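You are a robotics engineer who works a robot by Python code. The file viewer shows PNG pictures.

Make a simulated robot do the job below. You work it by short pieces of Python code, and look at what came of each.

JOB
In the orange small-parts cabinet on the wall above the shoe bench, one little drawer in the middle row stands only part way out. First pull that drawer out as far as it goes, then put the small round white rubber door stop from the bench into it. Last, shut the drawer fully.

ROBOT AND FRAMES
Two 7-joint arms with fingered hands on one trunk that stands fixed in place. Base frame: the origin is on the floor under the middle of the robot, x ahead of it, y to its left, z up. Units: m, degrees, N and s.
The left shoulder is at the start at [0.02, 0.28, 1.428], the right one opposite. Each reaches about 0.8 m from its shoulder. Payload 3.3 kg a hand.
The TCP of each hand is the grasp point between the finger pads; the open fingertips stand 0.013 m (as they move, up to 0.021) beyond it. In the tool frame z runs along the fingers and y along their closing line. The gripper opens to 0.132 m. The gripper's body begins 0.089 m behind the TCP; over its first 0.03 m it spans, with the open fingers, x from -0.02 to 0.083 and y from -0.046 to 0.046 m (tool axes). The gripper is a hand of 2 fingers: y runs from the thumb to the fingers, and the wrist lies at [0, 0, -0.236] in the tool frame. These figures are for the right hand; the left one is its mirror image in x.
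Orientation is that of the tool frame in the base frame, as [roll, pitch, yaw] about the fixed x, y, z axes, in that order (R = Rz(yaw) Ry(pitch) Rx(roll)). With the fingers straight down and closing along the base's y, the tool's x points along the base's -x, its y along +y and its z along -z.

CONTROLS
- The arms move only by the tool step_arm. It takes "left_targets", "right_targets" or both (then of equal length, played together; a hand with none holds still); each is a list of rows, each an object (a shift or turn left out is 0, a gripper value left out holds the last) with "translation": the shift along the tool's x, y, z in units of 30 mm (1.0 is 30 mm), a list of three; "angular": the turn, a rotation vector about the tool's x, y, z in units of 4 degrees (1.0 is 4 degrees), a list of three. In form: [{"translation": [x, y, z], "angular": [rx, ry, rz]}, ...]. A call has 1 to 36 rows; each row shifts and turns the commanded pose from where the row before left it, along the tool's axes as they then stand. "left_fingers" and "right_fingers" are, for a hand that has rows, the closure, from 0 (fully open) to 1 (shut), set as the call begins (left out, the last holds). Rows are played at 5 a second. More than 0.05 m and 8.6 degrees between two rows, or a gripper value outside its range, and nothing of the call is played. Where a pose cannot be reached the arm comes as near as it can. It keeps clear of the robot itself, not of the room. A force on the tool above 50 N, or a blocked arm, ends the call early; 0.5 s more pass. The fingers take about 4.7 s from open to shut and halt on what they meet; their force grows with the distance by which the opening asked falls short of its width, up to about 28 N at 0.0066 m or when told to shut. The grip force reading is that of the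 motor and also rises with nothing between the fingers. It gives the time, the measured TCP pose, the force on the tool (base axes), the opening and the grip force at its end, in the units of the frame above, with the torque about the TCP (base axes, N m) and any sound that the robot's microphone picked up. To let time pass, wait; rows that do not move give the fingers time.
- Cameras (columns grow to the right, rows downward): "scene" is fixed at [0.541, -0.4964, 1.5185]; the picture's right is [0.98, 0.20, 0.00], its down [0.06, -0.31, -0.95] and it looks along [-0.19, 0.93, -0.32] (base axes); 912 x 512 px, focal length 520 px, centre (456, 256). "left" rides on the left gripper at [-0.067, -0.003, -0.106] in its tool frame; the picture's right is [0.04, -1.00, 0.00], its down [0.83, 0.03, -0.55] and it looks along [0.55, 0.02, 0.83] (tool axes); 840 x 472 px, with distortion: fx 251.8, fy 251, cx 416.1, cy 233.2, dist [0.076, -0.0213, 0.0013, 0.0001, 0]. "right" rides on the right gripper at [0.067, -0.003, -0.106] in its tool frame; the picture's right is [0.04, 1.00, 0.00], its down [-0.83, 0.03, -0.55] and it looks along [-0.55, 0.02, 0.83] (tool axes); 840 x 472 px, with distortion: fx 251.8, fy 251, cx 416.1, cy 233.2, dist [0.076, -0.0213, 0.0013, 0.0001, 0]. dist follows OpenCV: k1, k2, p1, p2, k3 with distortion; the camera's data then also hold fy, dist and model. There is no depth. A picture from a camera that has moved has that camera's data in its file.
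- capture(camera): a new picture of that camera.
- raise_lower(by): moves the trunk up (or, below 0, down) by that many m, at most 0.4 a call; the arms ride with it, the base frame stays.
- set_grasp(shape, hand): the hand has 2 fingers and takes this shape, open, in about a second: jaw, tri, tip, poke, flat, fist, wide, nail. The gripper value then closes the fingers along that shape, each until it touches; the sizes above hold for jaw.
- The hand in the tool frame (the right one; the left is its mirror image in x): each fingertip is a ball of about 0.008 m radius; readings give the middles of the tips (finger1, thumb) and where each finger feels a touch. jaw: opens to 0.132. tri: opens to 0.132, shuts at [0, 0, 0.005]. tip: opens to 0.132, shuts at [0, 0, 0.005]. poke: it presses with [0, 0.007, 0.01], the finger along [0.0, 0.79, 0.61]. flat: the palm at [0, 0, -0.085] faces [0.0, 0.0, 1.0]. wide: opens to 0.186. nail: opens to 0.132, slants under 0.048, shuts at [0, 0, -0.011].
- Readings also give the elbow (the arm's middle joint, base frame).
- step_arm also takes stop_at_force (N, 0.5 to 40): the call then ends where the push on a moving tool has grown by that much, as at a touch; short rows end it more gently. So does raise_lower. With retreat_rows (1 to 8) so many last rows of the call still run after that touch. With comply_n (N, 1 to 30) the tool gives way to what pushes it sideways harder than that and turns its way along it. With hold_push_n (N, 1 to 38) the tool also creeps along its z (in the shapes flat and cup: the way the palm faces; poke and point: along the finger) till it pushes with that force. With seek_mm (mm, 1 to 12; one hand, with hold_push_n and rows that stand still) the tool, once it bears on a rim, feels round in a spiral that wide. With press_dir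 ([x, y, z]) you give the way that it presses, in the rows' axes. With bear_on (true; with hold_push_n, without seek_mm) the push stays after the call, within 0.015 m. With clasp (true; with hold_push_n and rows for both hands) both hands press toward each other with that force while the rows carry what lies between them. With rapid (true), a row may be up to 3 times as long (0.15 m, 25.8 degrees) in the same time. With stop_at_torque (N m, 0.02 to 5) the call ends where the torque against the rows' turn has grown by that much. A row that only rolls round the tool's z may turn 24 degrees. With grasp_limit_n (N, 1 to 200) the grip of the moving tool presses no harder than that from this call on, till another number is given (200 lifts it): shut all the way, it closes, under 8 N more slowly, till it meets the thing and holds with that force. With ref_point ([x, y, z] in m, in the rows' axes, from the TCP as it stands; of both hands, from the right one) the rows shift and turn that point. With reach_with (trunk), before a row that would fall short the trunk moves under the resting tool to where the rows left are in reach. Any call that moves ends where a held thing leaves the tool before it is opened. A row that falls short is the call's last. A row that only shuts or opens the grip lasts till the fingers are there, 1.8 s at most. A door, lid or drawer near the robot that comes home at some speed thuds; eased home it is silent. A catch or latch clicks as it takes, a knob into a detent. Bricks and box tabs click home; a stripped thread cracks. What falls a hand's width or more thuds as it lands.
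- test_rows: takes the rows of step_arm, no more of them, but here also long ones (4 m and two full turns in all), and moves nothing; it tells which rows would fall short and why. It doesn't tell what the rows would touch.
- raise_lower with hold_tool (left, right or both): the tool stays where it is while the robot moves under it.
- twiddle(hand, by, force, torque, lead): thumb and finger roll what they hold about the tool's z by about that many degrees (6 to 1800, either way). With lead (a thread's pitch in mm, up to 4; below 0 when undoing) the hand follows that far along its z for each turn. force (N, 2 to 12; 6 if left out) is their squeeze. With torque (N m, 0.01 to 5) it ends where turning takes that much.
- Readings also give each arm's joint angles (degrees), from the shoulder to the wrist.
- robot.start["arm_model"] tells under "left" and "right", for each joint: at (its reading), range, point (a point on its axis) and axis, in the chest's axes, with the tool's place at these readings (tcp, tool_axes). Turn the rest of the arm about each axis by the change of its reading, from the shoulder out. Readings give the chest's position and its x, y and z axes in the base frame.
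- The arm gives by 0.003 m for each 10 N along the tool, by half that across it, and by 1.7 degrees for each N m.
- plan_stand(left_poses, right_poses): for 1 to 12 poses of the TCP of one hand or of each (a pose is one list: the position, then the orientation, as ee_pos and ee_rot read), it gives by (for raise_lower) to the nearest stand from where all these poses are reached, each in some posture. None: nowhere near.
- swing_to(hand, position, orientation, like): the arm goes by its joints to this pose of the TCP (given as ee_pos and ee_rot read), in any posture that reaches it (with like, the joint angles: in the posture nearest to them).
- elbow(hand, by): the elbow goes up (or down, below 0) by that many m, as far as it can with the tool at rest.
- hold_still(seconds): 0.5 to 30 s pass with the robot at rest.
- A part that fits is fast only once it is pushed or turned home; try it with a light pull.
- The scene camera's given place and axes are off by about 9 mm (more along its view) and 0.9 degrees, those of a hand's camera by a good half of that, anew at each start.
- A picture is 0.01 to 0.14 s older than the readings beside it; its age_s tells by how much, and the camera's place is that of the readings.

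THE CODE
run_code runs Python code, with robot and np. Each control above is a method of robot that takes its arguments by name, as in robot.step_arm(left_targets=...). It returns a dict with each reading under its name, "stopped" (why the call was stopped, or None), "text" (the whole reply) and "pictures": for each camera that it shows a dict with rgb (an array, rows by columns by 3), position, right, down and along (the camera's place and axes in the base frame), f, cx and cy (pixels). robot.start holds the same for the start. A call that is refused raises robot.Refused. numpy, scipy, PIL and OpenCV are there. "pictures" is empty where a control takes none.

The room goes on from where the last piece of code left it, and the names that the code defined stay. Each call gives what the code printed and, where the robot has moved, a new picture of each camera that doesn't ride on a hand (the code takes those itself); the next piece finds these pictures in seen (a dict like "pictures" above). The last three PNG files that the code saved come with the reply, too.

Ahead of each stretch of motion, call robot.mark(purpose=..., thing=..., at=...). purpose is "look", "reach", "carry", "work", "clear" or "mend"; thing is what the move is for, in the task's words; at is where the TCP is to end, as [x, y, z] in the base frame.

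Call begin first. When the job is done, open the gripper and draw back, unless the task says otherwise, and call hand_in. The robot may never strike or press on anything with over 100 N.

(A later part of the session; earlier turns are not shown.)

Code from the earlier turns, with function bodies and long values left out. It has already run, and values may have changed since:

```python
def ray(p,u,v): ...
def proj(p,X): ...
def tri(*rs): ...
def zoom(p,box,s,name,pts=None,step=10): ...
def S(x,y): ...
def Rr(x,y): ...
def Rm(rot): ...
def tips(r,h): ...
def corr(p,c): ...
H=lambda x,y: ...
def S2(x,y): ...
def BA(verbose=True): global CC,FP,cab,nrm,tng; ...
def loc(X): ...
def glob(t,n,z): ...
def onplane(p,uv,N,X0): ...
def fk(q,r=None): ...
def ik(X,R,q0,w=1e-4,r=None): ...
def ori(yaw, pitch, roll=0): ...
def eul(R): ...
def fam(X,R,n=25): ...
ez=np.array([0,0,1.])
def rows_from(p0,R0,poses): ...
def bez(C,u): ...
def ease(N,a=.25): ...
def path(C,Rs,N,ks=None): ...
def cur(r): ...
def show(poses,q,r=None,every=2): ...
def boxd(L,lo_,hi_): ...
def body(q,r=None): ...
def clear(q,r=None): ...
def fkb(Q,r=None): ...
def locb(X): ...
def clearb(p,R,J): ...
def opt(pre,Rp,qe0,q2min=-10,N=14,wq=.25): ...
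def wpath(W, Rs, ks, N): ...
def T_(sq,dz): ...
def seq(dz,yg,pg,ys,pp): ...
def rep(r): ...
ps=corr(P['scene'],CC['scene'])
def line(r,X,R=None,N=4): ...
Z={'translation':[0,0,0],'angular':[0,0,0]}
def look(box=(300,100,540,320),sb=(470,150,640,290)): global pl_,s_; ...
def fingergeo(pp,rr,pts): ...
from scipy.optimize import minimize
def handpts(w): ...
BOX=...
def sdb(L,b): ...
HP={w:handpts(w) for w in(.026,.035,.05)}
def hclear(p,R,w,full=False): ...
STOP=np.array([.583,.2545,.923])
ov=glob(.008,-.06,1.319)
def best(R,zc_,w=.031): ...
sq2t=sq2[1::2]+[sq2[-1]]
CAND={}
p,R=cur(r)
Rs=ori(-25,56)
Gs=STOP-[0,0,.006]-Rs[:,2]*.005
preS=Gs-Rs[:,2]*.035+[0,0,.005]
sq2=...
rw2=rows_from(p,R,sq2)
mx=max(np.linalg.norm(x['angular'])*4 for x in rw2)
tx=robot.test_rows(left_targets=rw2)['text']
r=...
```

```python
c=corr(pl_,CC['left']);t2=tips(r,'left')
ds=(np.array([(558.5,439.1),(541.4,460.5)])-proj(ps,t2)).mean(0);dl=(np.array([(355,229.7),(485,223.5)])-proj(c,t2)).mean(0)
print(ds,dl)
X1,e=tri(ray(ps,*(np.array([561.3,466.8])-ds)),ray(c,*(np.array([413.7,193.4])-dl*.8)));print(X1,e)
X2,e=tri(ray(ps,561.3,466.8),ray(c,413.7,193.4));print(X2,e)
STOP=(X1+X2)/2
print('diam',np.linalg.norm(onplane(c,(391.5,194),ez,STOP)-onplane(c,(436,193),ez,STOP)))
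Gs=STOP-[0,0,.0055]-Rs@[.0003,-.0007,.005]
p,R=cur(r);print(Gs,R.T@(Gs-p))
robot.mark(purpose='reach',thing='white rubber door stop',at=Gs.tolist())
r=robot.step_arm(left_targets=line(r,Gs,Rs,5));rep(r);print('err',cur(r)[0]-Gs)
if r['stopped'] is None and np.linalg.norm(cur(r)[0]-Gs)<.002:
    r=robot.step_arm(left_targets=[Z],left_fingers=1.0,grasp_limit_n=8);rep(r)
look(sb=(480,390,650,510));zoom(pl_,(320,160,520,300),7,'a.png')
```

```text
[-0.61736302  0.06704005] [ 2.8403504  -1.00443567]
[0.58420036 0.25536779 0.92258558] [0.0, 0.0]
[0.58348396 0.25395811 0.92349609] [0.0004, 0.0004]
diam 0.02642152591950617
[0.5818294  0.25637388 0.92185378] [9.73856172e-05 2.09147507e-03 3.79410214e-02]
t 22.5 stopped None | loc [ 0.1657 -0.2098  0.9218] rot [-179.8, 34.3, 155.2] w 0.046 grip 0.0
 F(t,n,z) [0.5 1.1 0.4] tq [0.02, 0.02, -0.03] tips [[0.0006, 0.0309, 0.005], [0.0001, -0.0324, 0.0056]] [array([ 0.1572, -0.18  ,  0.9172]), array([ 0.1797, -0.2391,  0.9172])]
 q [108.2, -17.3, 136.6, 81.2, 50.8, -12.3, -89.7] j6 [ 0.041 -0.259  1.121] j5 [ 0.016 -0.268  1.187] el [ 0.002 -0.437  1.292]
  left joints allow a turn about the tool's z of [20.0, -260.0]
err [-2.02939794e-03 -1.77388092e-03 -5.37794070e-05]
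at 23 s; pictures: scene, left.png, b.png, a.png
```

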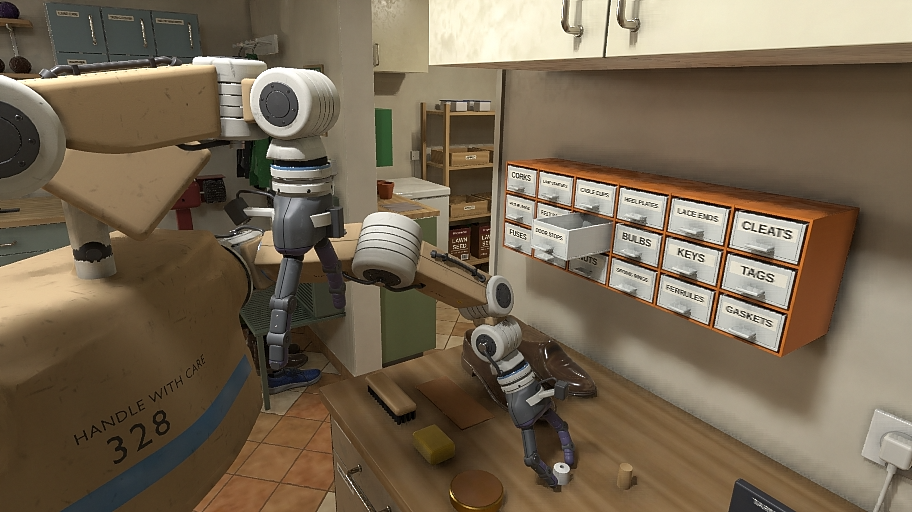

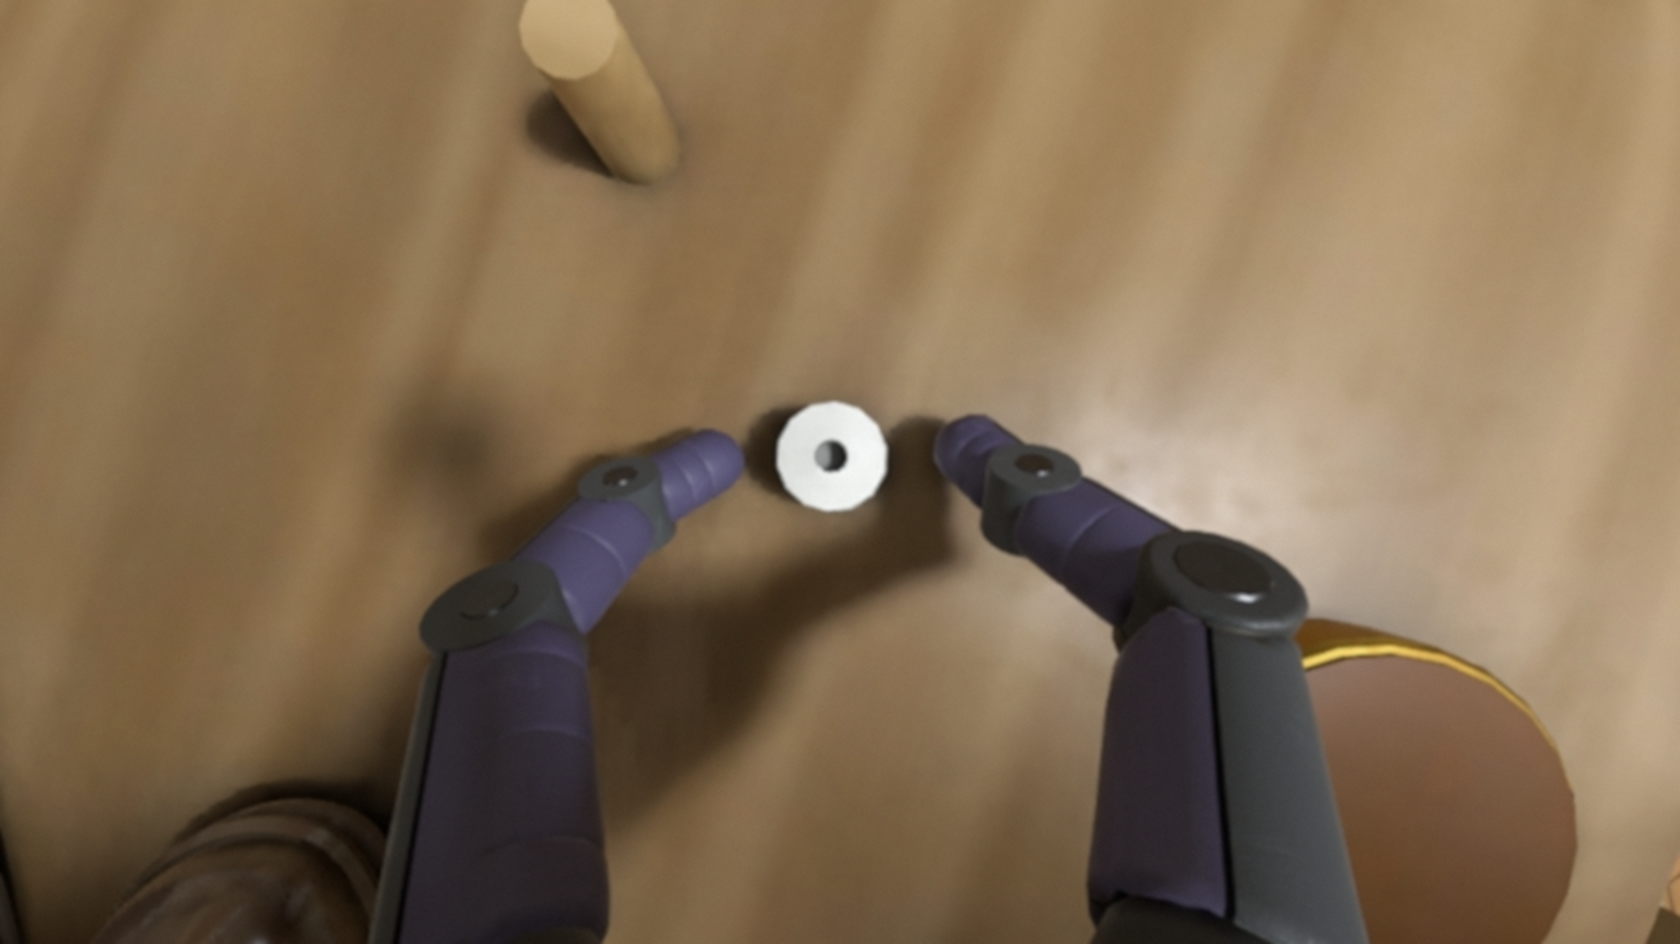

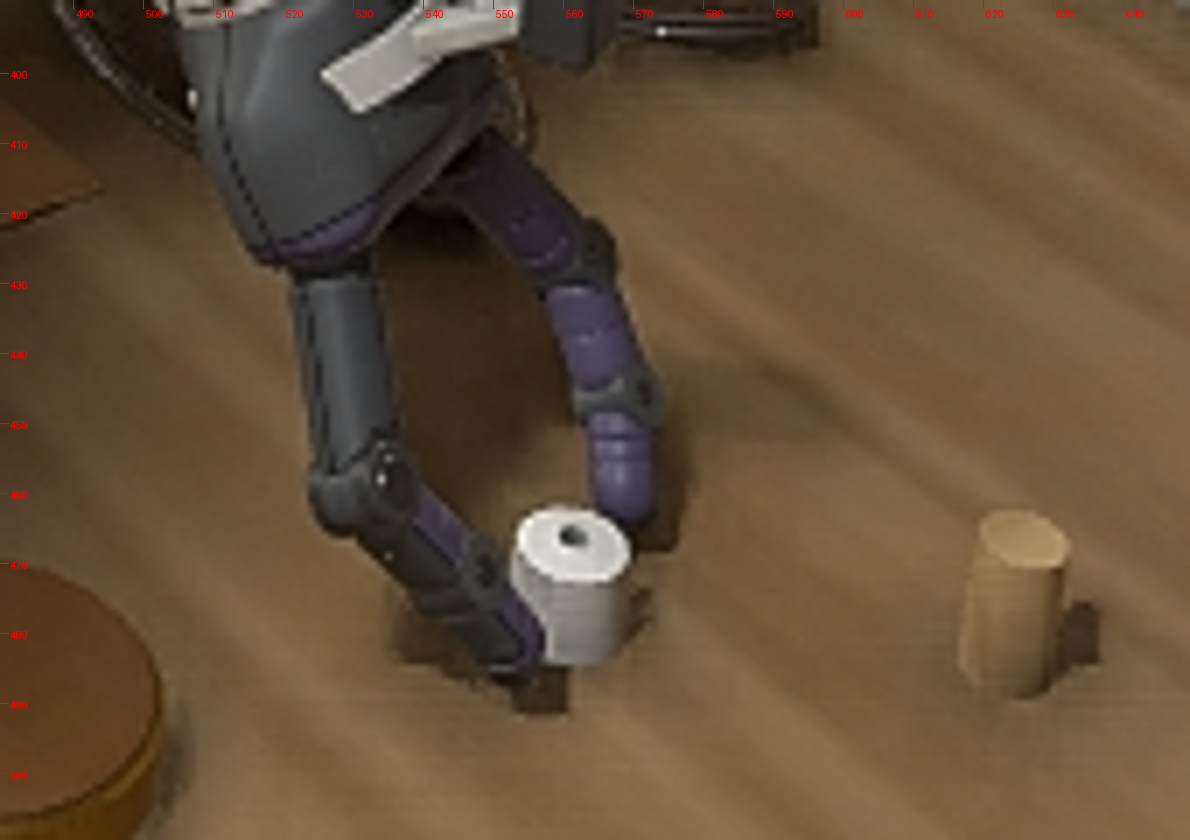

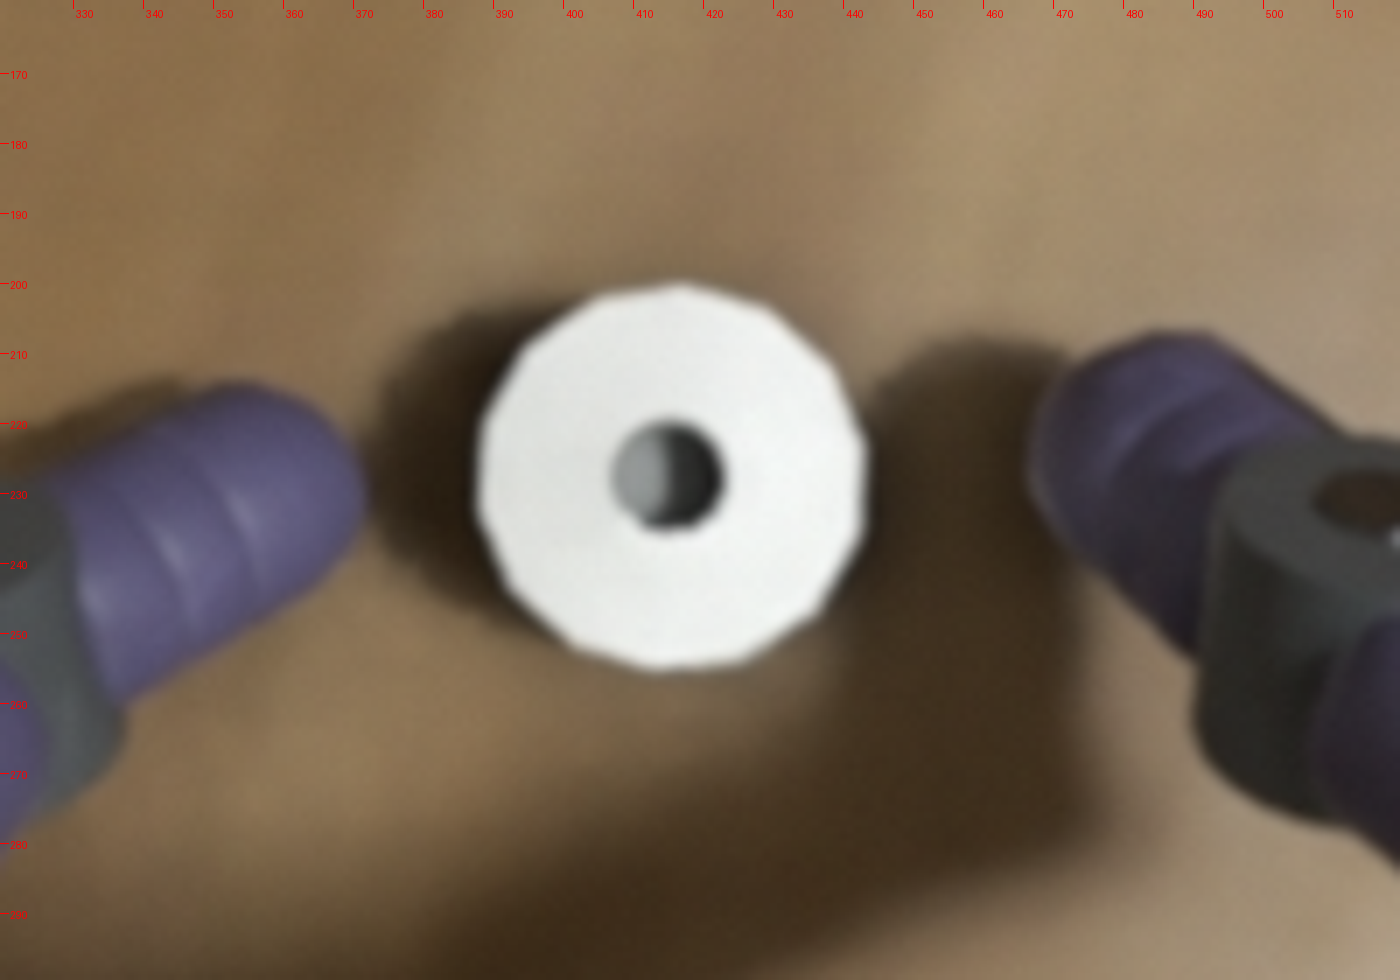

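```python
p,R=cur(r)
r=robot.step_arm(left_targets=rows_from(p,R,[(p+R[:,1]*.002-ez*.0004,R)])+[Z]*4,left_fingers=1.0,grasp_limit_n=8);rep(r)
look(sb=(480,390,650,510));zoom(pl_,(320,160,520,300),7,'a.png')
```

```text
t 24.0 stopped None | loc [ 0.1656 -0.207   0.9214] rot [-179.9, 34.3, 155.2] w 0.0238 grip 8.0
 F(t,n,z) [-0.8 -0.1  0.1] tq [0.01, 0.02, 0.0] tips [[0.0003, 0.0208, 0.0043], [-0.0004, -0.0196, 0.0044]] [array([ 0.1604, -0.1867,  0.9176]), array([ 0.175 , -0.2244,  0.918 ])]
 q [107.9, -16.8, 136.5, 80.6, 50.8, -12.1, -89.7] j6 [ 0.04  -0.256  1.12 ] j5 [ 0.015 -0.266  1.185] el [-0.002 -0.433  1.291]
  left_mean force [-0.13, -0.19, -0.18]
  left_touch [[0.0012, 0.016, 0.0047], [-0.0016, -0.013, 0.0058]]
  right_mean force [-0.1, -0.19, 0.06]
  left joints allow a turn about the tool's z of [30.0, -260.0]
at 24 s; pictures: scene, left.png, b.png, a.png
```

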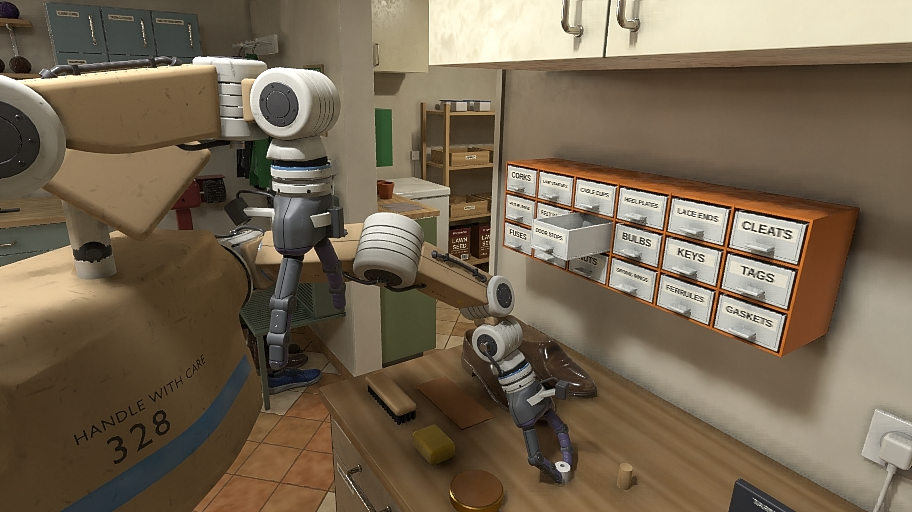

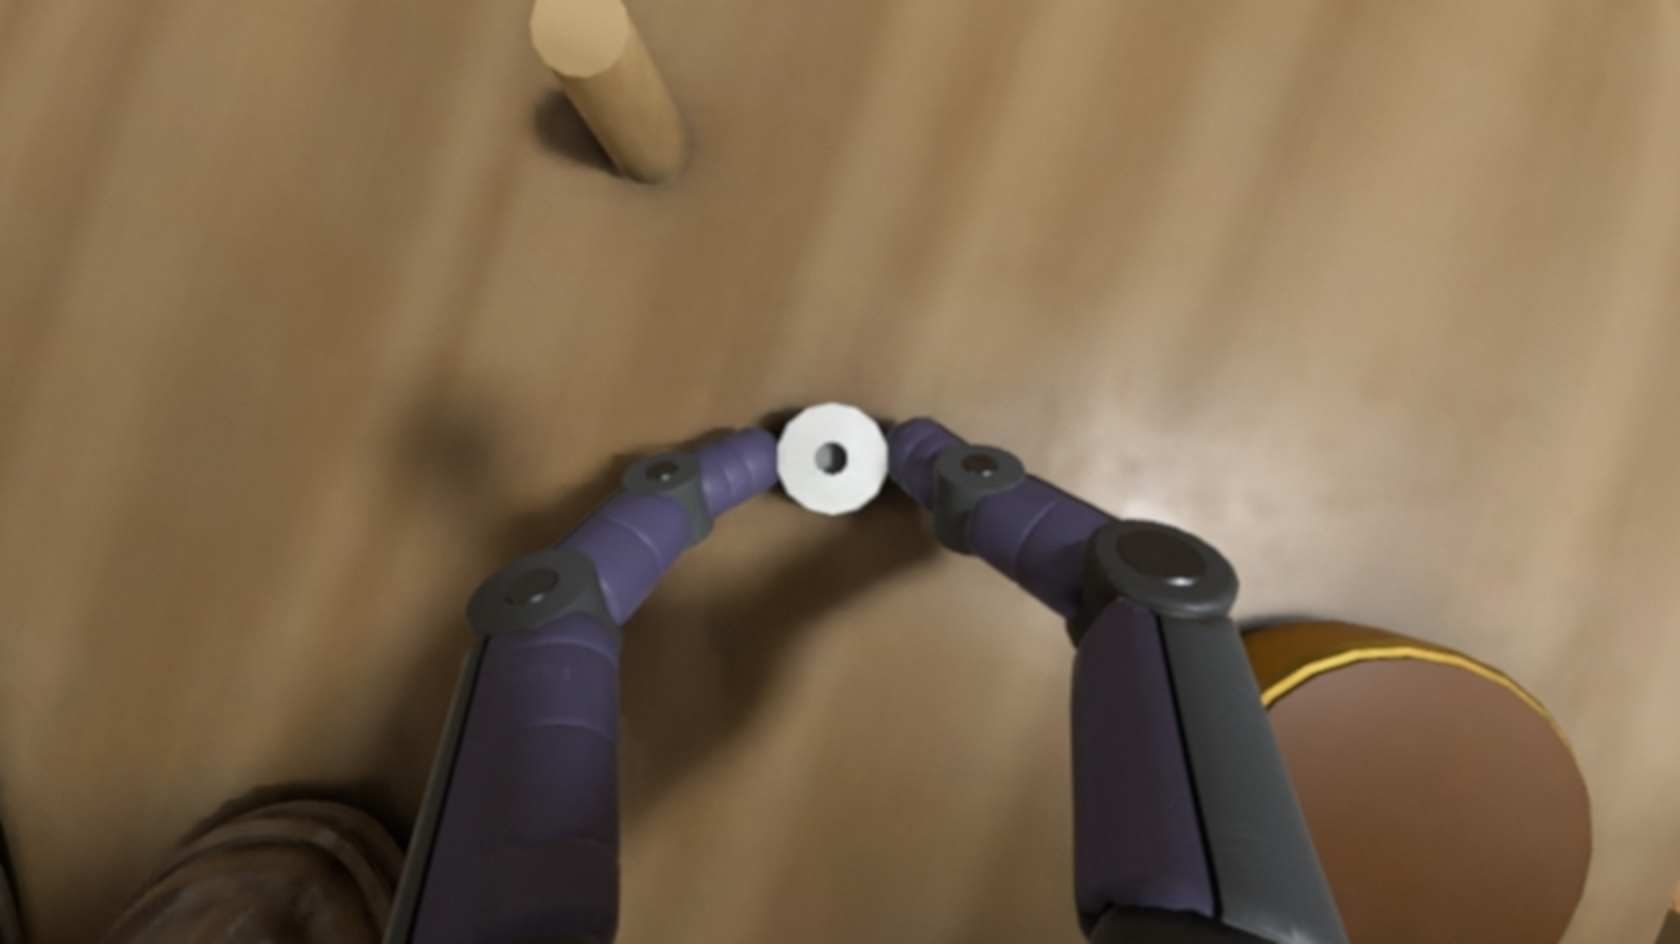

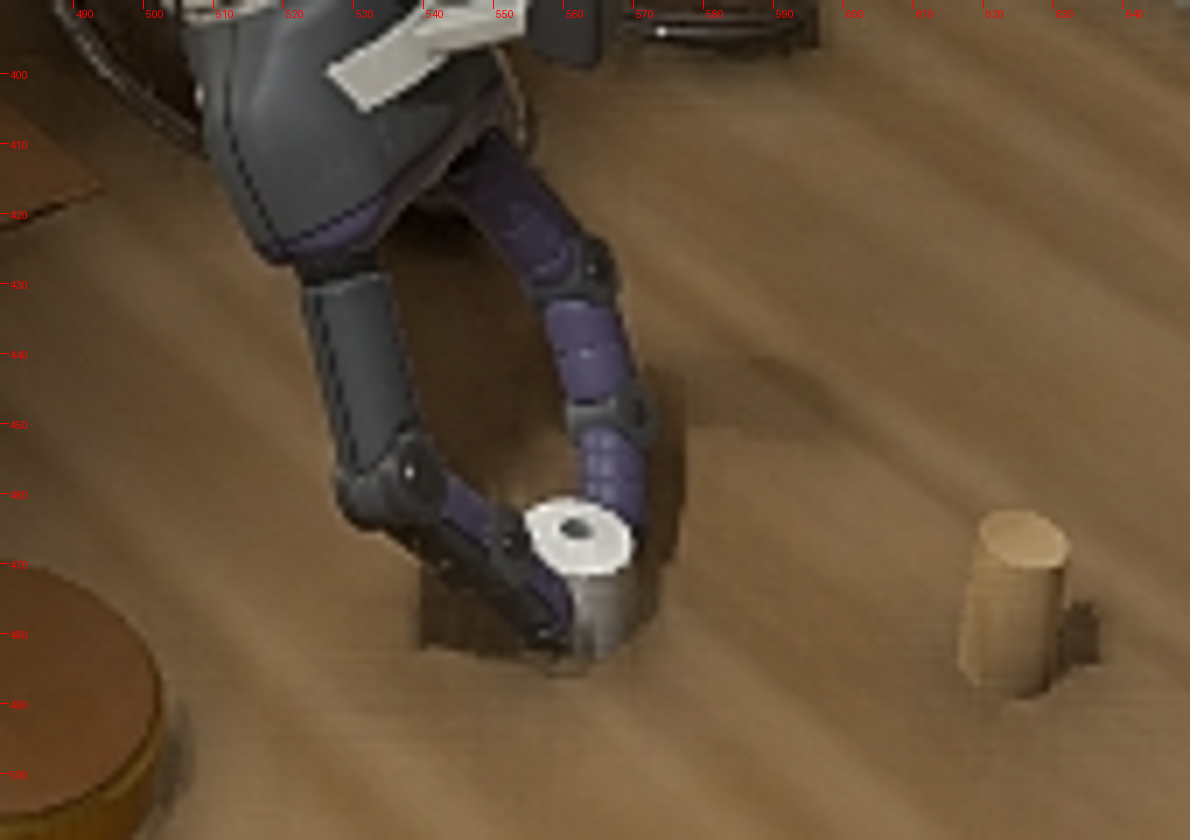

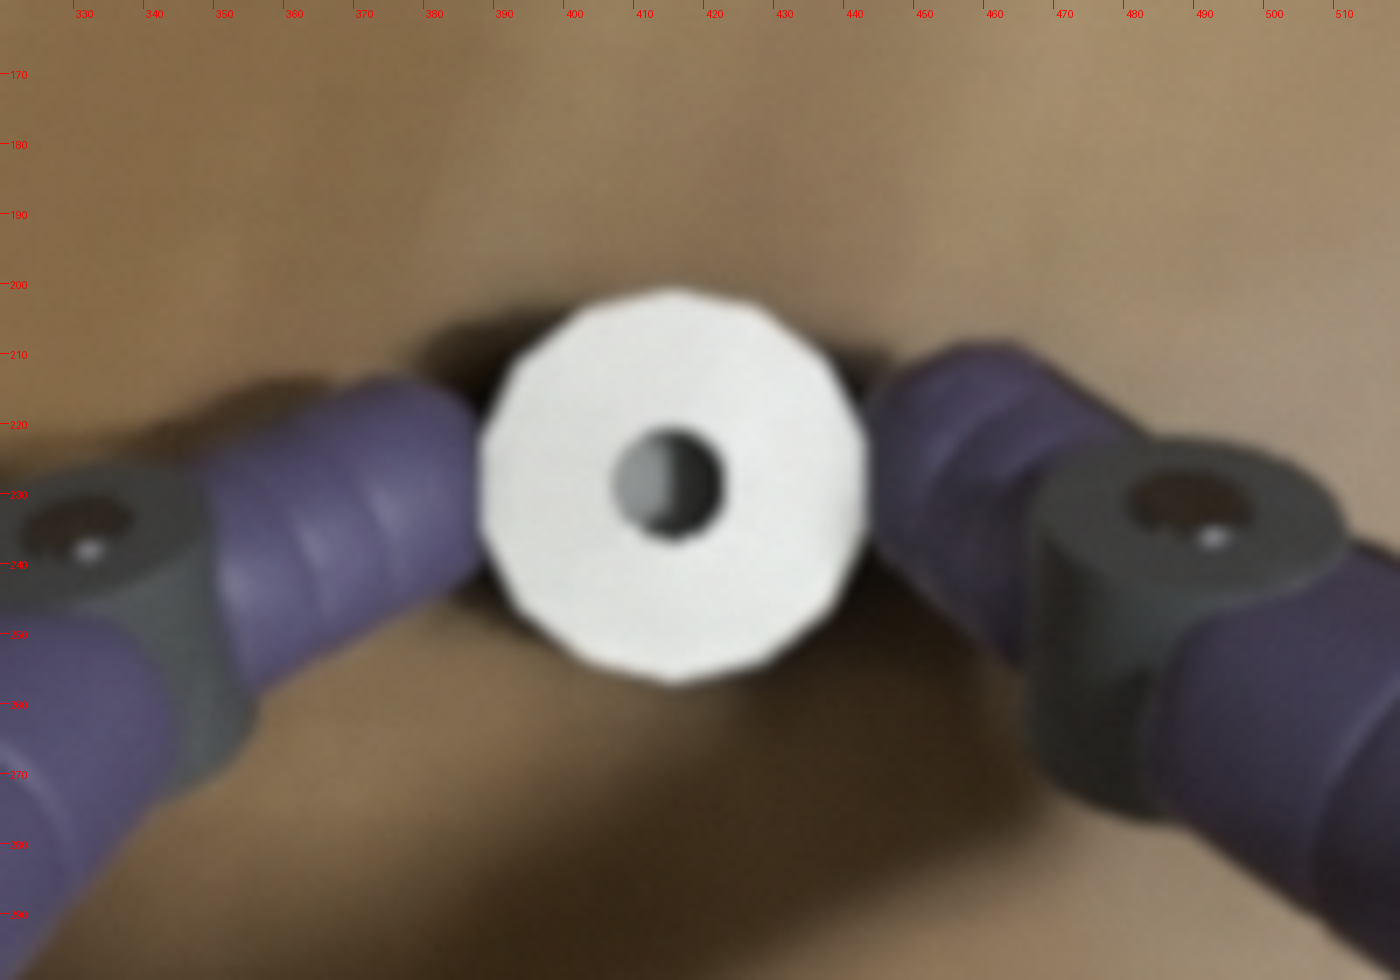

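```python
p,R=cur(r);p_pick,R_pick=p,R
cen=tips(r,'left').mean(0)
SP=np.array([R.T@(np.array([cen[0]+.014*np.cos(a),cen[1]+.014*np.sin(a),z])-p) for a in np.linspace(0,6.28,16) for z in(.899,.911,.9235)])
def sclear(p,R): L=locb(p+SP@R.T); return min(sdb(L,b).min() for b in BOX.values())
print('j5 top then',loc(onplane(ps,(467,75),tng,glob(-.054,0,0))),'cupboard',loc(onplane(ps,(640,68.5),nrm,glob(0,.15,0))))
HP[.024]=handpts(.024)
Gp,Rpl=CAND[56,10]
Rov=ori(10,44,13);ov=glob(.008,-.05,1.310)
sq3=path([p,p+[0,0,.16],glob(.17,-.21,1.29),glob(.12,-.17,1.365),glob(.04,-.085,1.325),ov],[R,R,Rov,Rov],22,[0,.15,.85,1])
print([(round(hclear(a,b,.024)*1000),round(sclear(a,b)*1000)) for a,b in sq3])
dn=path([ov,Gp],[Rov,Rpl],8);print([(round(hclear(a,b,.024)*1000),round(sclear(a,b)*1000)) for a,b in dn])
rw3=rows_from(p,R,sq3);print(max(np.linalg.norm(x['translation'])*.03 for x in rw3),max(np.linalg.norm(x['angular'])*4 for x in rw3))
print(robot.test_rows(left_targets=rows_from(p,R,sq3+dn))['text'])
q=show(sq3+dn,np.array(r['left_joint angles']),r=r,every=2)
```

```text
j5 top then [-0.054      -0.25940507  1.53687571] cupboard [-0.04524284  0.15        1.55959284]
[(202, 302), (194, 295), (181, 284), (163, 268), (141, 250), (120, 229), (104, 212), (94, 189), (88, 165), (87, 143), (76, 125), (68, 111), (57, 96), (49, 78), (37, 53), (33, 28), (30, 15), (22, 11), (16, 9), (12, 13), (6, 13), (4, 11)]
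[(3, 11), (1, 11), (-2, 11), (0, 17), (3, 20), (6, 20), (6, 20), (6, 20)]
0.03340310247840619 2.4753409184472437
every row is in reach
left fingertips at the last pose, as now bent (base frame): [[0.599, 0.512, 1.263], [0.598, 0.472, 1.258]]
0 tcp [ 0.166 -0.207  0.924] cam [ 0.172 -0.205  1.062] j6 [ 0.04 -0.25  1.12] j5 [ 0.01 -0.26  1.18] el [-0.   -0.43  1.29] [108. -16. 136.  79.  51. -12. -89.] 0.0
2 tcp [ 0.166 -0.207  0.949] cam [ 0.172 -0.205  1.086] j6 [ 0.04 -0.25  1.14] j5 [ 0.01 -0.26  1.21] el [-0.   -0.44  1.3 ] [111. -17. 136.  81.  53. -10. -89.] 0.0
4 tcp [ 0.166 -0.207  0.997] cam [ 0.172 -0.204  1.135] j6 [ 0.04 -0.25  1.19] j5 [ 0.01 -0.26  1.25] el [-0.01 -0.45  1.33] [117. -17. 134.  83.  57.  -5. -89.] 0.0
6 tcp [ 0.164 -0.206  1.064] cam [ 0.169 -0.208  1.202] j6 [ 0.04 -0.27  1.26] j5 [ 0.01 -0.29  1.31] el [-0.01 -0.48  1.37] [126. -21. 132.  86.  58.  -2. -84.] 0.0
8 tcp [ 0.16  -0.202  1.131] cam [ 0.164 -0.21   1.268] j6 [ 0.04 -0.28  1.32] j5 [-0.   -0.31  1.37] el [-0.03 -0.5   1.4 ] [134. -23. 132.  87.  58.   4. -79.] 0.0
10 tcp [ 0.152 -0.195  1.196] cam [ 0.154 -0.208  1.334] j6 [ 0.04 -0.29  1.38] j5 [-0.01 -0.32  1.42] el [-0.04 -0.52  1.43] [141. -23. 131.  84.  57.  12. -74.] 0.0
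12 tcp [ 0.135 -0.179  1.259] cam [ 0.137 -0.198  1.396] j6 [ 0.02 -0.29  1.44] j5 [-0.03 -0.32  1.47] el [-0.06 -0.52  1.45] [146. -20. 130.  78.  58.  19. -69.] 0.0
14 tcp [ 0.104 -0.149  1.309] cam [ 0.106 -0.174  1.444] j6 [-0.   -0.28  1.48] j5 [-0.05 -0.31  1.51] el [-0.09 -0.5   1.46] [149. -15. 128.  70.  58.  26. -67.] 0.0
16 tcp [ 0.059 -0.104  1.325] cam [ 0.061 -0.133  1.46 ] j6 [-0.04 -0.24  1.49] j5 [-0.09 -0.29  1.51] el [-0.11 -0.48  1.46] [148.  -8. 125.  66.  56.  27. -69.] 0.0
18 tcp [ 0.026 -0.069  1.318] cam [ 0.028 -0.099  1.452] j6 [-0.07 -0.21  1.48] j5 [-0.12 -0.25  1.51] el [-0.13 -0.45  1.46] [146.  -1. 124.  62.  57.  27. -72.] 0.0
20 tcp [ 0.01  -0.052  1.311] cam [ 0.012 -0.082  1.446] j6 [-0.09 -0.19  1.48] j5 [-0.14 -0.24  1.5 ] el [-0.14 -0.43  1.45] [145.   3. 124.  59.  57.  27. -74.] 0.0
22 tcp [ 0.008 -0.049  1.308] cam [ 0.011 -0.078  1.443] j6 [-0.09 -0.19  1.47] j5 [-0.14 -0.23  1.5 ] el [-0.14 -0.43  1.45] [145.   4. 124.  58.  57.  28. -74.] 0.0
24 tcp [ 0.008 -0.045  1.295] cam [ 0.015 -0.067  1.431] j6 [-0.08 -0.17  1.47] j5 [-0.14 -0.22  1.49] el [-0.15 -0.41  1.44] [142.   7. 127.  51.  57.  34. -72.] 0.0
26 tcp [ 0.008 -0.04   1.279] cam [ 0.021 -0.054  1.416] j6 [-0.08 -0.16  1.47] j5 [-0.13 -0.2   1.48] el [-0.16 -0.39  1.42] [140.  12. 134.  42.  56.  43. -71.] 0.0
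28 tcp [ 0.008 -0.035  1.266] cam [ 0.025 -0.042  1.403] j6 [-0.07 -0.14  1.46] j5 [-0.13 -0.18  1.47] el [-0.17 -0.37  1.41] [136.  17. 143.  34.  52.  54. -72.] 0.0
29 tcp [ 0.008 -0.034  1.264] cam [ 0.026 -0.04   1.401] j6 [-0.07 -0.14  1.46] j5 [-0.13 -0.18  1.46] el [-0.17 -0.36  1.4 ] [136.  18. 145.  33.  51.  56. -73.] 0.0
at 24 s; pictures: scene
```

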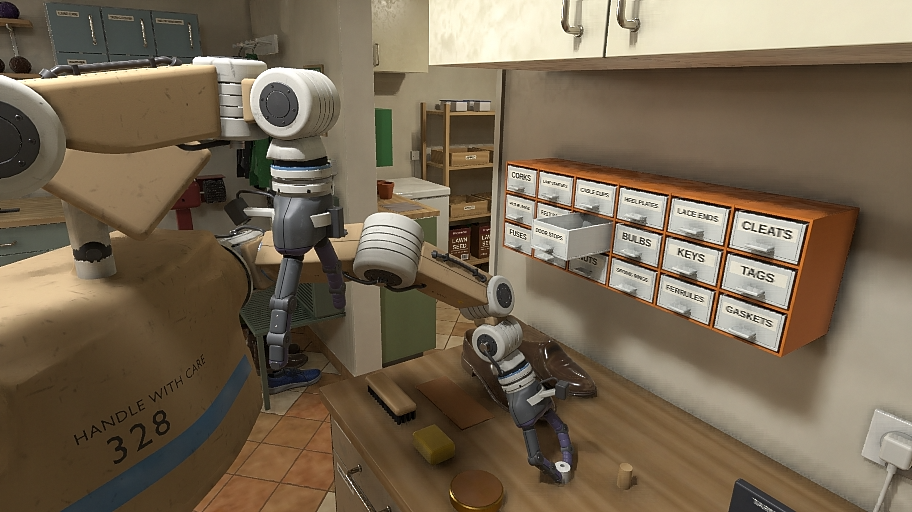

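```python
Rov=ori(10,44,13);ov=glob(.008,-.061,1.307)
sq3=path([p,p+[0,0,.16],glob(.17,-.21,1.29),glob(.12,-.17,1.365),glob(.035,-.088,1.329),ov],[R,R,Rov,Rov],22,[0,.25,.88,1])
cl=[(round(hclear(a,b,.024)*1000),round(sclear(a,b)*1000)) for a,b in sq3];print(cl)
dn=path([ov,glob(.007,-.05,1.275),Gp],[Rov,Rpl],8);print([(round(hclear(a,b,.031)*1000),round(sclear(a,b)*1000)) for a,b in dn])
rw3=rows_from(p,R,sq3);tx=robot.test_rows(left_targets=rows_from(p,R,sq3+dn))['text'];print(tx)
wz=[loc(a-b[:,2]*.236).round(3) for a,b in sq3[13:]];print(wz)
if tx.startswith('every') and np.min(cl)>=8 and max(w[2] for w in wz)<1.502:
    robot.mark(purpose='carry',thing='white rubber door stop into the drawer',at=Gp.tolist())
    r=robot.step_arm(left_targets=rw3);rep(r);cmd=(ov,Rov)
    look()
```

```text
[(202, 302), (194, 295), (181, 284), (164, 269), (142, 250), (117, 230), (98, 213), (88, 191), (83, 167), (84, 145), (75, 127), (67, 113), (57, 98), (51, 80), (38, 56), (34, 31), (31, 16), (23, 12), (16, 9), (14, 13), (15, 17), (15, 19)]
[(11, 19), (7, 20), (4, 20), (7, 20), (4, 20), (2, 20), (3, 20), (5, 20)]
every row is in reach
left fingertips at the last pose, as now bent (base frame): [[0.599, 0.512, 1.263], [0.598, 0.472, 1.258]]
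[array([ 0.013, -0.281,  1.46 ]), array([-1.000e-03, -2.740e-01,  1.479e+00]), array([-0.019, -0.262,  1.49 ]), array([-0.039, -0.248,  1.491]), array([-0.057, -0.232,  1.487]), array([-0.071, -0.218,  1.482]), array([-0.081, -0.208,  1.476]), array([-0.087, -0.202,  1.472]), array([-0.089, -0.2  ,  1.471])]
t 29.0 stopped None | loc [ 0.0076 -0.0591  1.3059] rot [167.0, 44.4, 171.6] w 0.0235 grip 7.9
 F(t,n,z) [ 0.4 -0.1 -0.4] tq [0.01, -0.03, 0.01] tips [[0.0003, 0.0208, 0.0043], [-0.0004, -0.0196, 0.0044]] [array([-0.0056, -0.0424,  1.306 ]), array([ 0.0235, -0.0698,  1.3   ])]
 q [145.2, -0.6, 119.4, 63.0, 60.2, 23.5, -73.2] j6 [-0.089 -0.202  1.476] j5 [-0.137 -0.246  1.503] el [-0.131 -0.439  1.454]
  left_touch [[0.0007, 0.0161, 0.0043], [-0.0016, -0.0125, 0.0059]]
  left joints allow a turn about the tool's z of [120.0, -260.0]
at 29 s; pictures: scene, left.png, b.png
```

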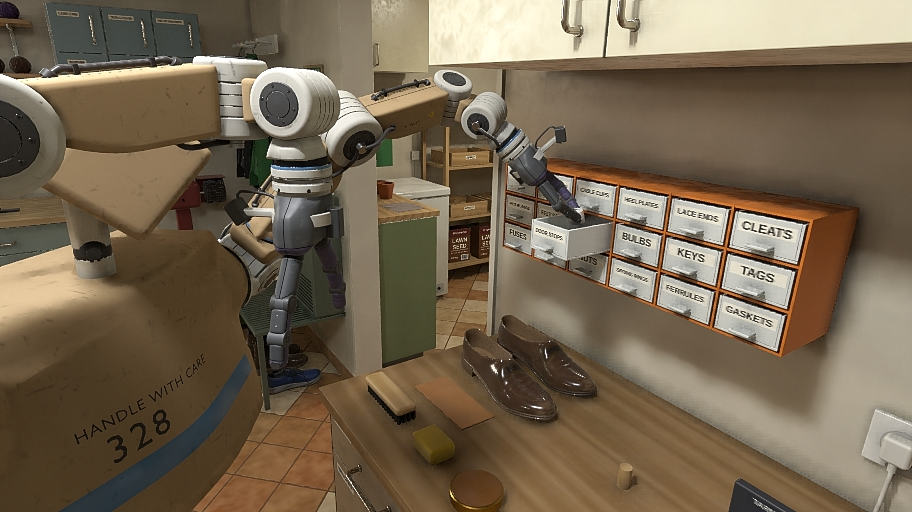

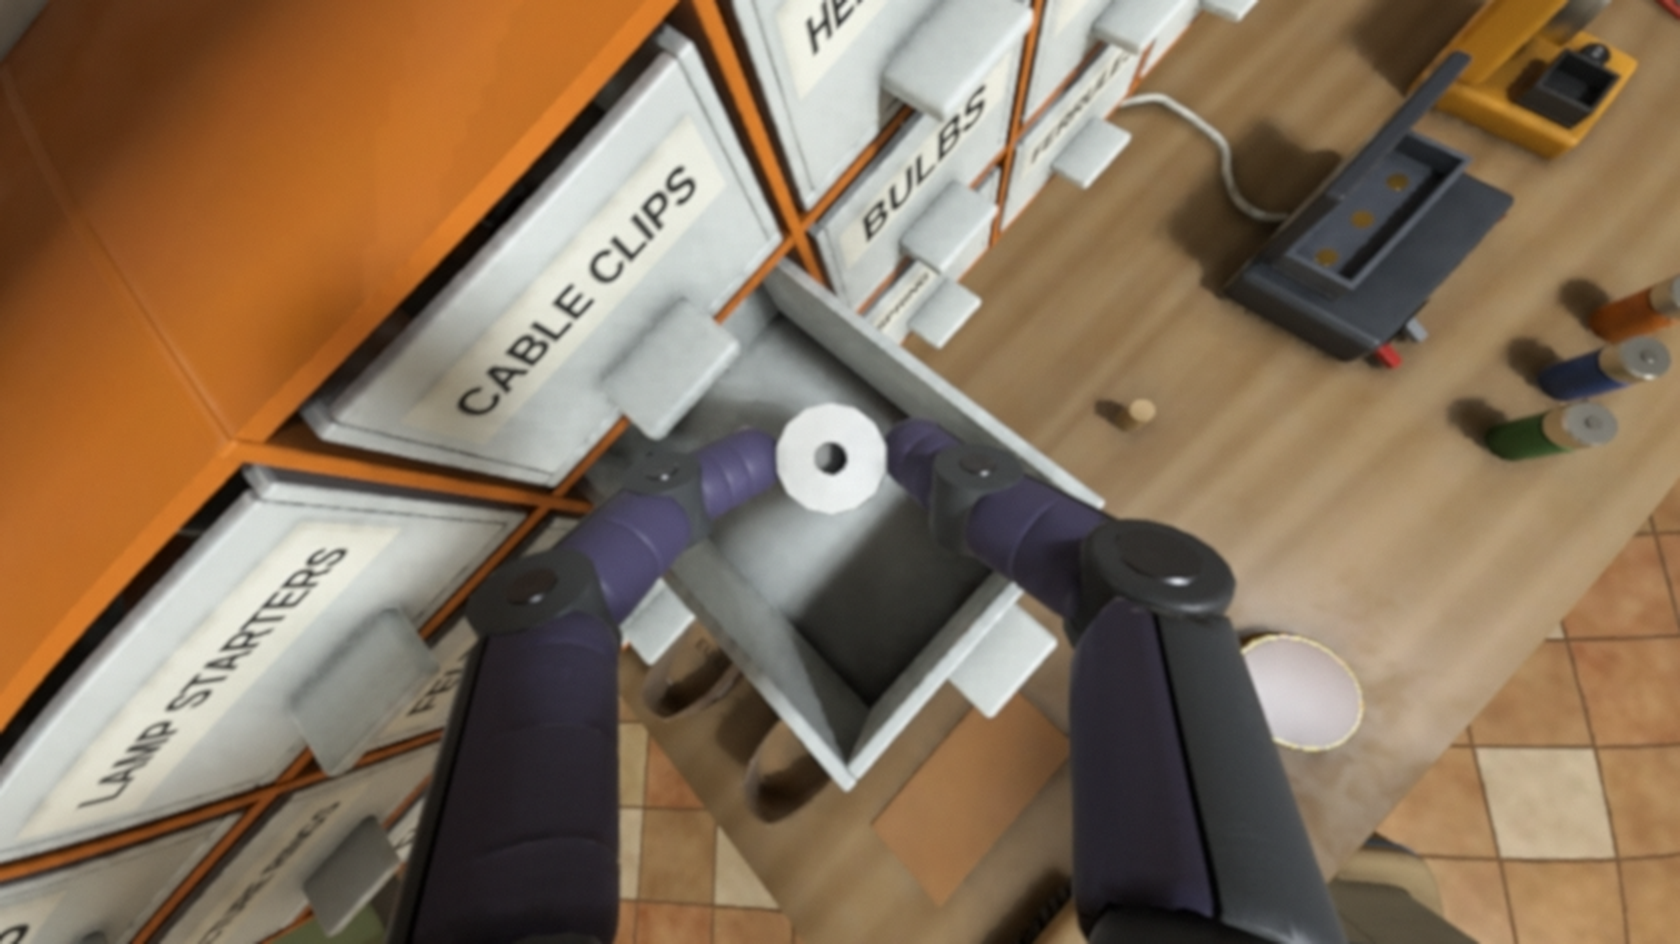

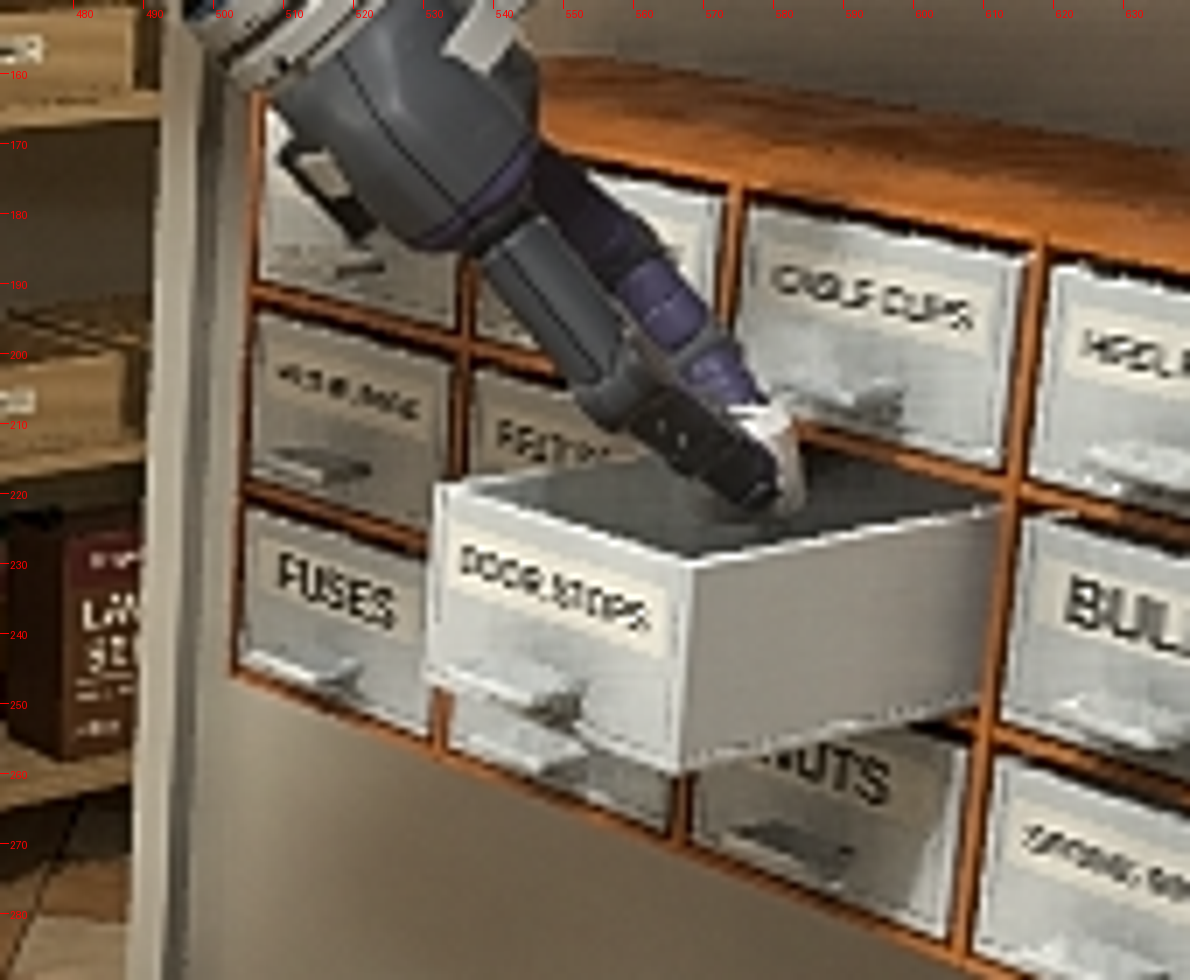

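```python
c=corr(pl_,CC['left'])
for n_,uv,z in [('TL',(846,792),1.2865),('TR',(1105,500),1.2865),('TLin',(846,768),1.2865),('Rback',(790,255),1.2865),('tabup L',(655,438),1.313),('tabup R',(741,345),1.313),('floor FL',(872,708),1.236),('tab L',(990,716),1.248),('tab R',(1057,642),1.248),('g(3,2)',(800,232),1.294),('g(2,2)',(548,500),1.294)]:
    print(n_,loc(onplane(c,H(*uv),ez,ez*z)).round(4))
print([ (loc(x[0]).round(4),x[1]) for x in (tri(ray(c,*H(846,792)),ray(ps,470+437/7-.5,150+484/7-.5)),tri(ray(c,*H(1105,500)),ray(ps,470+692/7-.5,150+565/7-.5)))])
fingergeo(pl_,r,[('k2',(532,588),-.0098),('k3',(661,470),-.009),('t2',(1158,553),-.0108),('t2out',(1236,585),-.0108),('t3',(978,465),-.0098),('t3out',(1023,470),-.0098)])
p,R=cur(r)
P_,Rr_=HP[.024];zoom(pl_,(200,100,660,420),3,'a.png',proj(c,p+P_[:-11]@R.T),step=20)
```

```text
TL [-0.0469 -0.1095  1.2865]
TR [ 0.0479 -0.1087  1.2865]
TLin [-0.0432 -0.106   1.2865]
Rback [0.0485 0.0046 1.2865]
tabup L [-0.0154 -0.0212  1.313 ]
tabup R [ 0.0156 -0.021   1.313 ]
floor FL [-0.0423 -0.1053  1.236 ]
tab L [-0.0144 -0.1304  1.248 ]
tab R [ 0.0159 -0.1305  1.248 ]
g(3,2) [0.0533 0.002  1.294 ]
g(2,2) [-0.0536  0.0023  1.294 ]
[(array([-0.0467, -0.1095,  1.2873]), [0.0002, 0.0002]), (array([ 0.0473, -0.1091,  1.2868]), [0.0007, 0.0007])]
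   k2 [-0.0098  0.0473 -0.0423]
   k3 [-0.009   0.0372 -0.0084]
   t2 [-0.0108 -0.0496 -0.0411]
   t2out [-0.0108 -0.0563 -0.0478]
   t3 [-0.0098 -0.0297 -0.0133]
   t3out [-0.0098 -0.0378 -0.0158]
at 29 s; pictures: a.png
```

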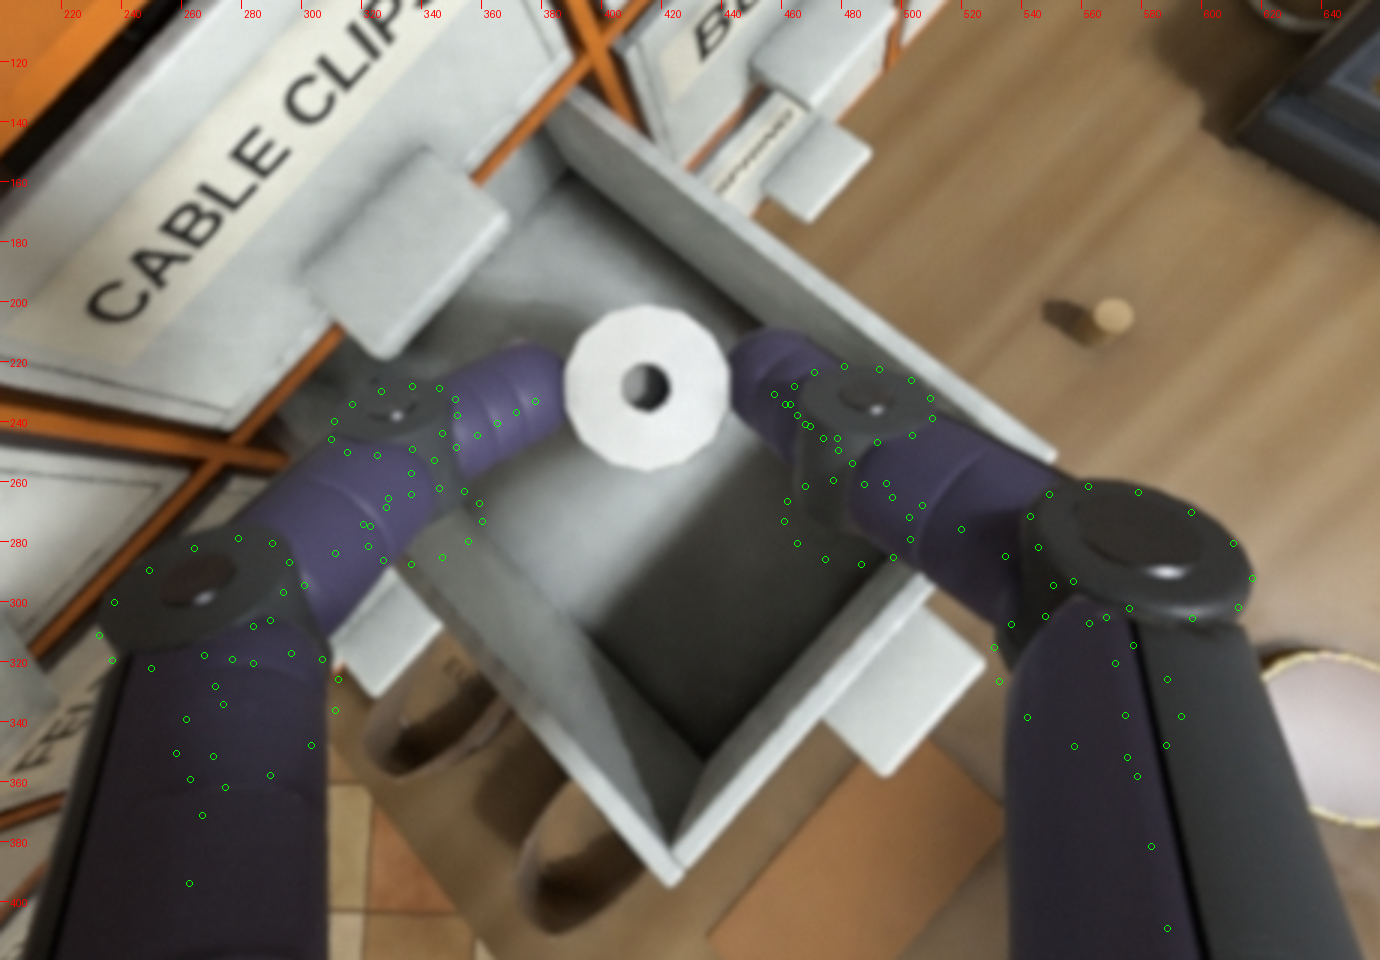

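```python
BOX['front']=([-.047,-.1095,1.232],[.0475,-.106,1.287]);BOX['R']=([.0438,-.11,1.232],[.048,.03,1.287]);BOX['L']=([-.047,-.11,1.232],[-.043,.03,1.287])
for zc_ in(1.255,1.257,1.259):
  for roll in(11,13,15):
    X,c_=best(ori(10,56,roll),zc_);print(zc_,roll,loc(X).round(4),round(c_*1000,1),[float(v) for v in hclear(X,ori(10,56,roll),.024,1).values()],(X+SP@ori(10,56,roll).T)[:,2].min().round(4))
Rpl=ori(10,56,14);Gp,_=best(Rpl,1.257)
def dnp(x,N=20): return path([p,glob(x[0],x[1],1.292),glob(x[2],x[3],1.276),Gp],[R,Rpl],N)
def f(x):
    cl=np.array([hclear(a,b,.031) for a,b in dnp(x)]);return np.log(np.exp(-cl*1500).sum())
x0=np.array([.007,-.055,.007,-.043])
s=minimize(f,x0,method='Nelder-Mead',options={'xatol':2e-4,'fatol':1e-2,'initial_simplex':[x0]+list(x0+np.eye(4)*.003)});xo=s.x
print(xo,[round(hclear(a,b,.031)*1000,1) for a,b in dnp(xo)],[round(hclear(a,b,.024)*1000,1) for a,b in dnp(xo)])
dn=dnp(xo,12);print(robot.test_rows(left_targets=rows_from(p,R,dn))['text'],loc(Gp))
```

```text
1.255 11 [ 0.0091 -0.0344  1.2591] 2.0 [4.9, 2.1, 1.9, 10.3, 15.2, 41.6, 10.9, 34.3] 1.2354
1.255 13 [ 0.0081 -0.0332  1.2591] 2.7 [5.3, 2.7, 3.3, 8.3, 13.5, 41.6, 10.6, 32.9] 1.2352
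1.255 15 [ 0.0075 -0.0305  1.2591] 3.5 [7.3, 3.6, 4.0, 4.9, 10.6, 40.3, 9.9, 32.7] 1.235
1.257 11 [ 0.0092 -0.0301  1.2611] 3.5 [9.4, 3.8, 3.5, 6.0, 11.5, 38.9, 10.4, 38.2] 1.2374
1.257 13 [ 0.008  -0.0321  1.2611] 3.8 [6.5, 4.5, 4.1, 6.7, 12.4, 41.7, 10.5, 35.1] 1.2372
1.257 15 [ 0.0071 -0.0321  1.2611] 4.0 [5.7, 5.2, 5.4, 5.8, 11.8, 42.6, 10.0, 33.3] 1.237
1.259 11 [ 0.0085 -0.0322  1.2631] 4.1 [8.1, 5.0, 5.6, 6.4, 13.1, 41.0, 10.7, 38.4] 1.2394
1.259 13 [ 0.0083 -0.0335  1.2631] 4.6 [5.7, 6.1, 5.2, 6.6, 13.8, 42.9, 9.7, 36.1] 1.2392
1.259 15 [ 0.0062 -0.0333  1.2631] 3.6 [4.7, 5.5, 7.0, 5.7, 12.5, 44.3, 10.6, 34.1] 1.239
[-0.02383492 -0.04650283  0.0212431  -0.03931573] [np.float64(10.3), np.float64(9.8), np.float64(9.1), np.float64(8.0), np.float64(7.0), np.float64(6.6), np.float64(6.7), np.float64(7.3), np.float64(6.6), np.float64(6.1), np.float64(5.2), np.float64(5.1), np.float64(5.1), np.float64(4.0), np.float64(3.7), np.float64(3.1), np.float64(4.0), np.float64(4.0), np.float64(4.1), np.float64(4.2)] [np.float64(12.5), np.float64(11.9), np.float64(11.3), np.float64(10.2), np.float64(8.8), np.float64(7.9), np.float64(7.6), np.float64(6.9), np.float64(6.3), np.float64(6.6), np.float64(6.4), np.float64(4.7), np.float64(5.1), np.float64(4.7), np.float64(4.3), np.float64(4.5), np.float64(5.0), np.float64(4.4), np.float64(4.5), np.float64(4.6)]
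every row is in reach
left fingertips at the last pose, as now bent (base frame): [[0.6, 0.512, 1.261], [0.598, 0.472, 1.256]] [ 0.00758373 -0.031935    1.26114519]
at 29 s; pictures: scene
```

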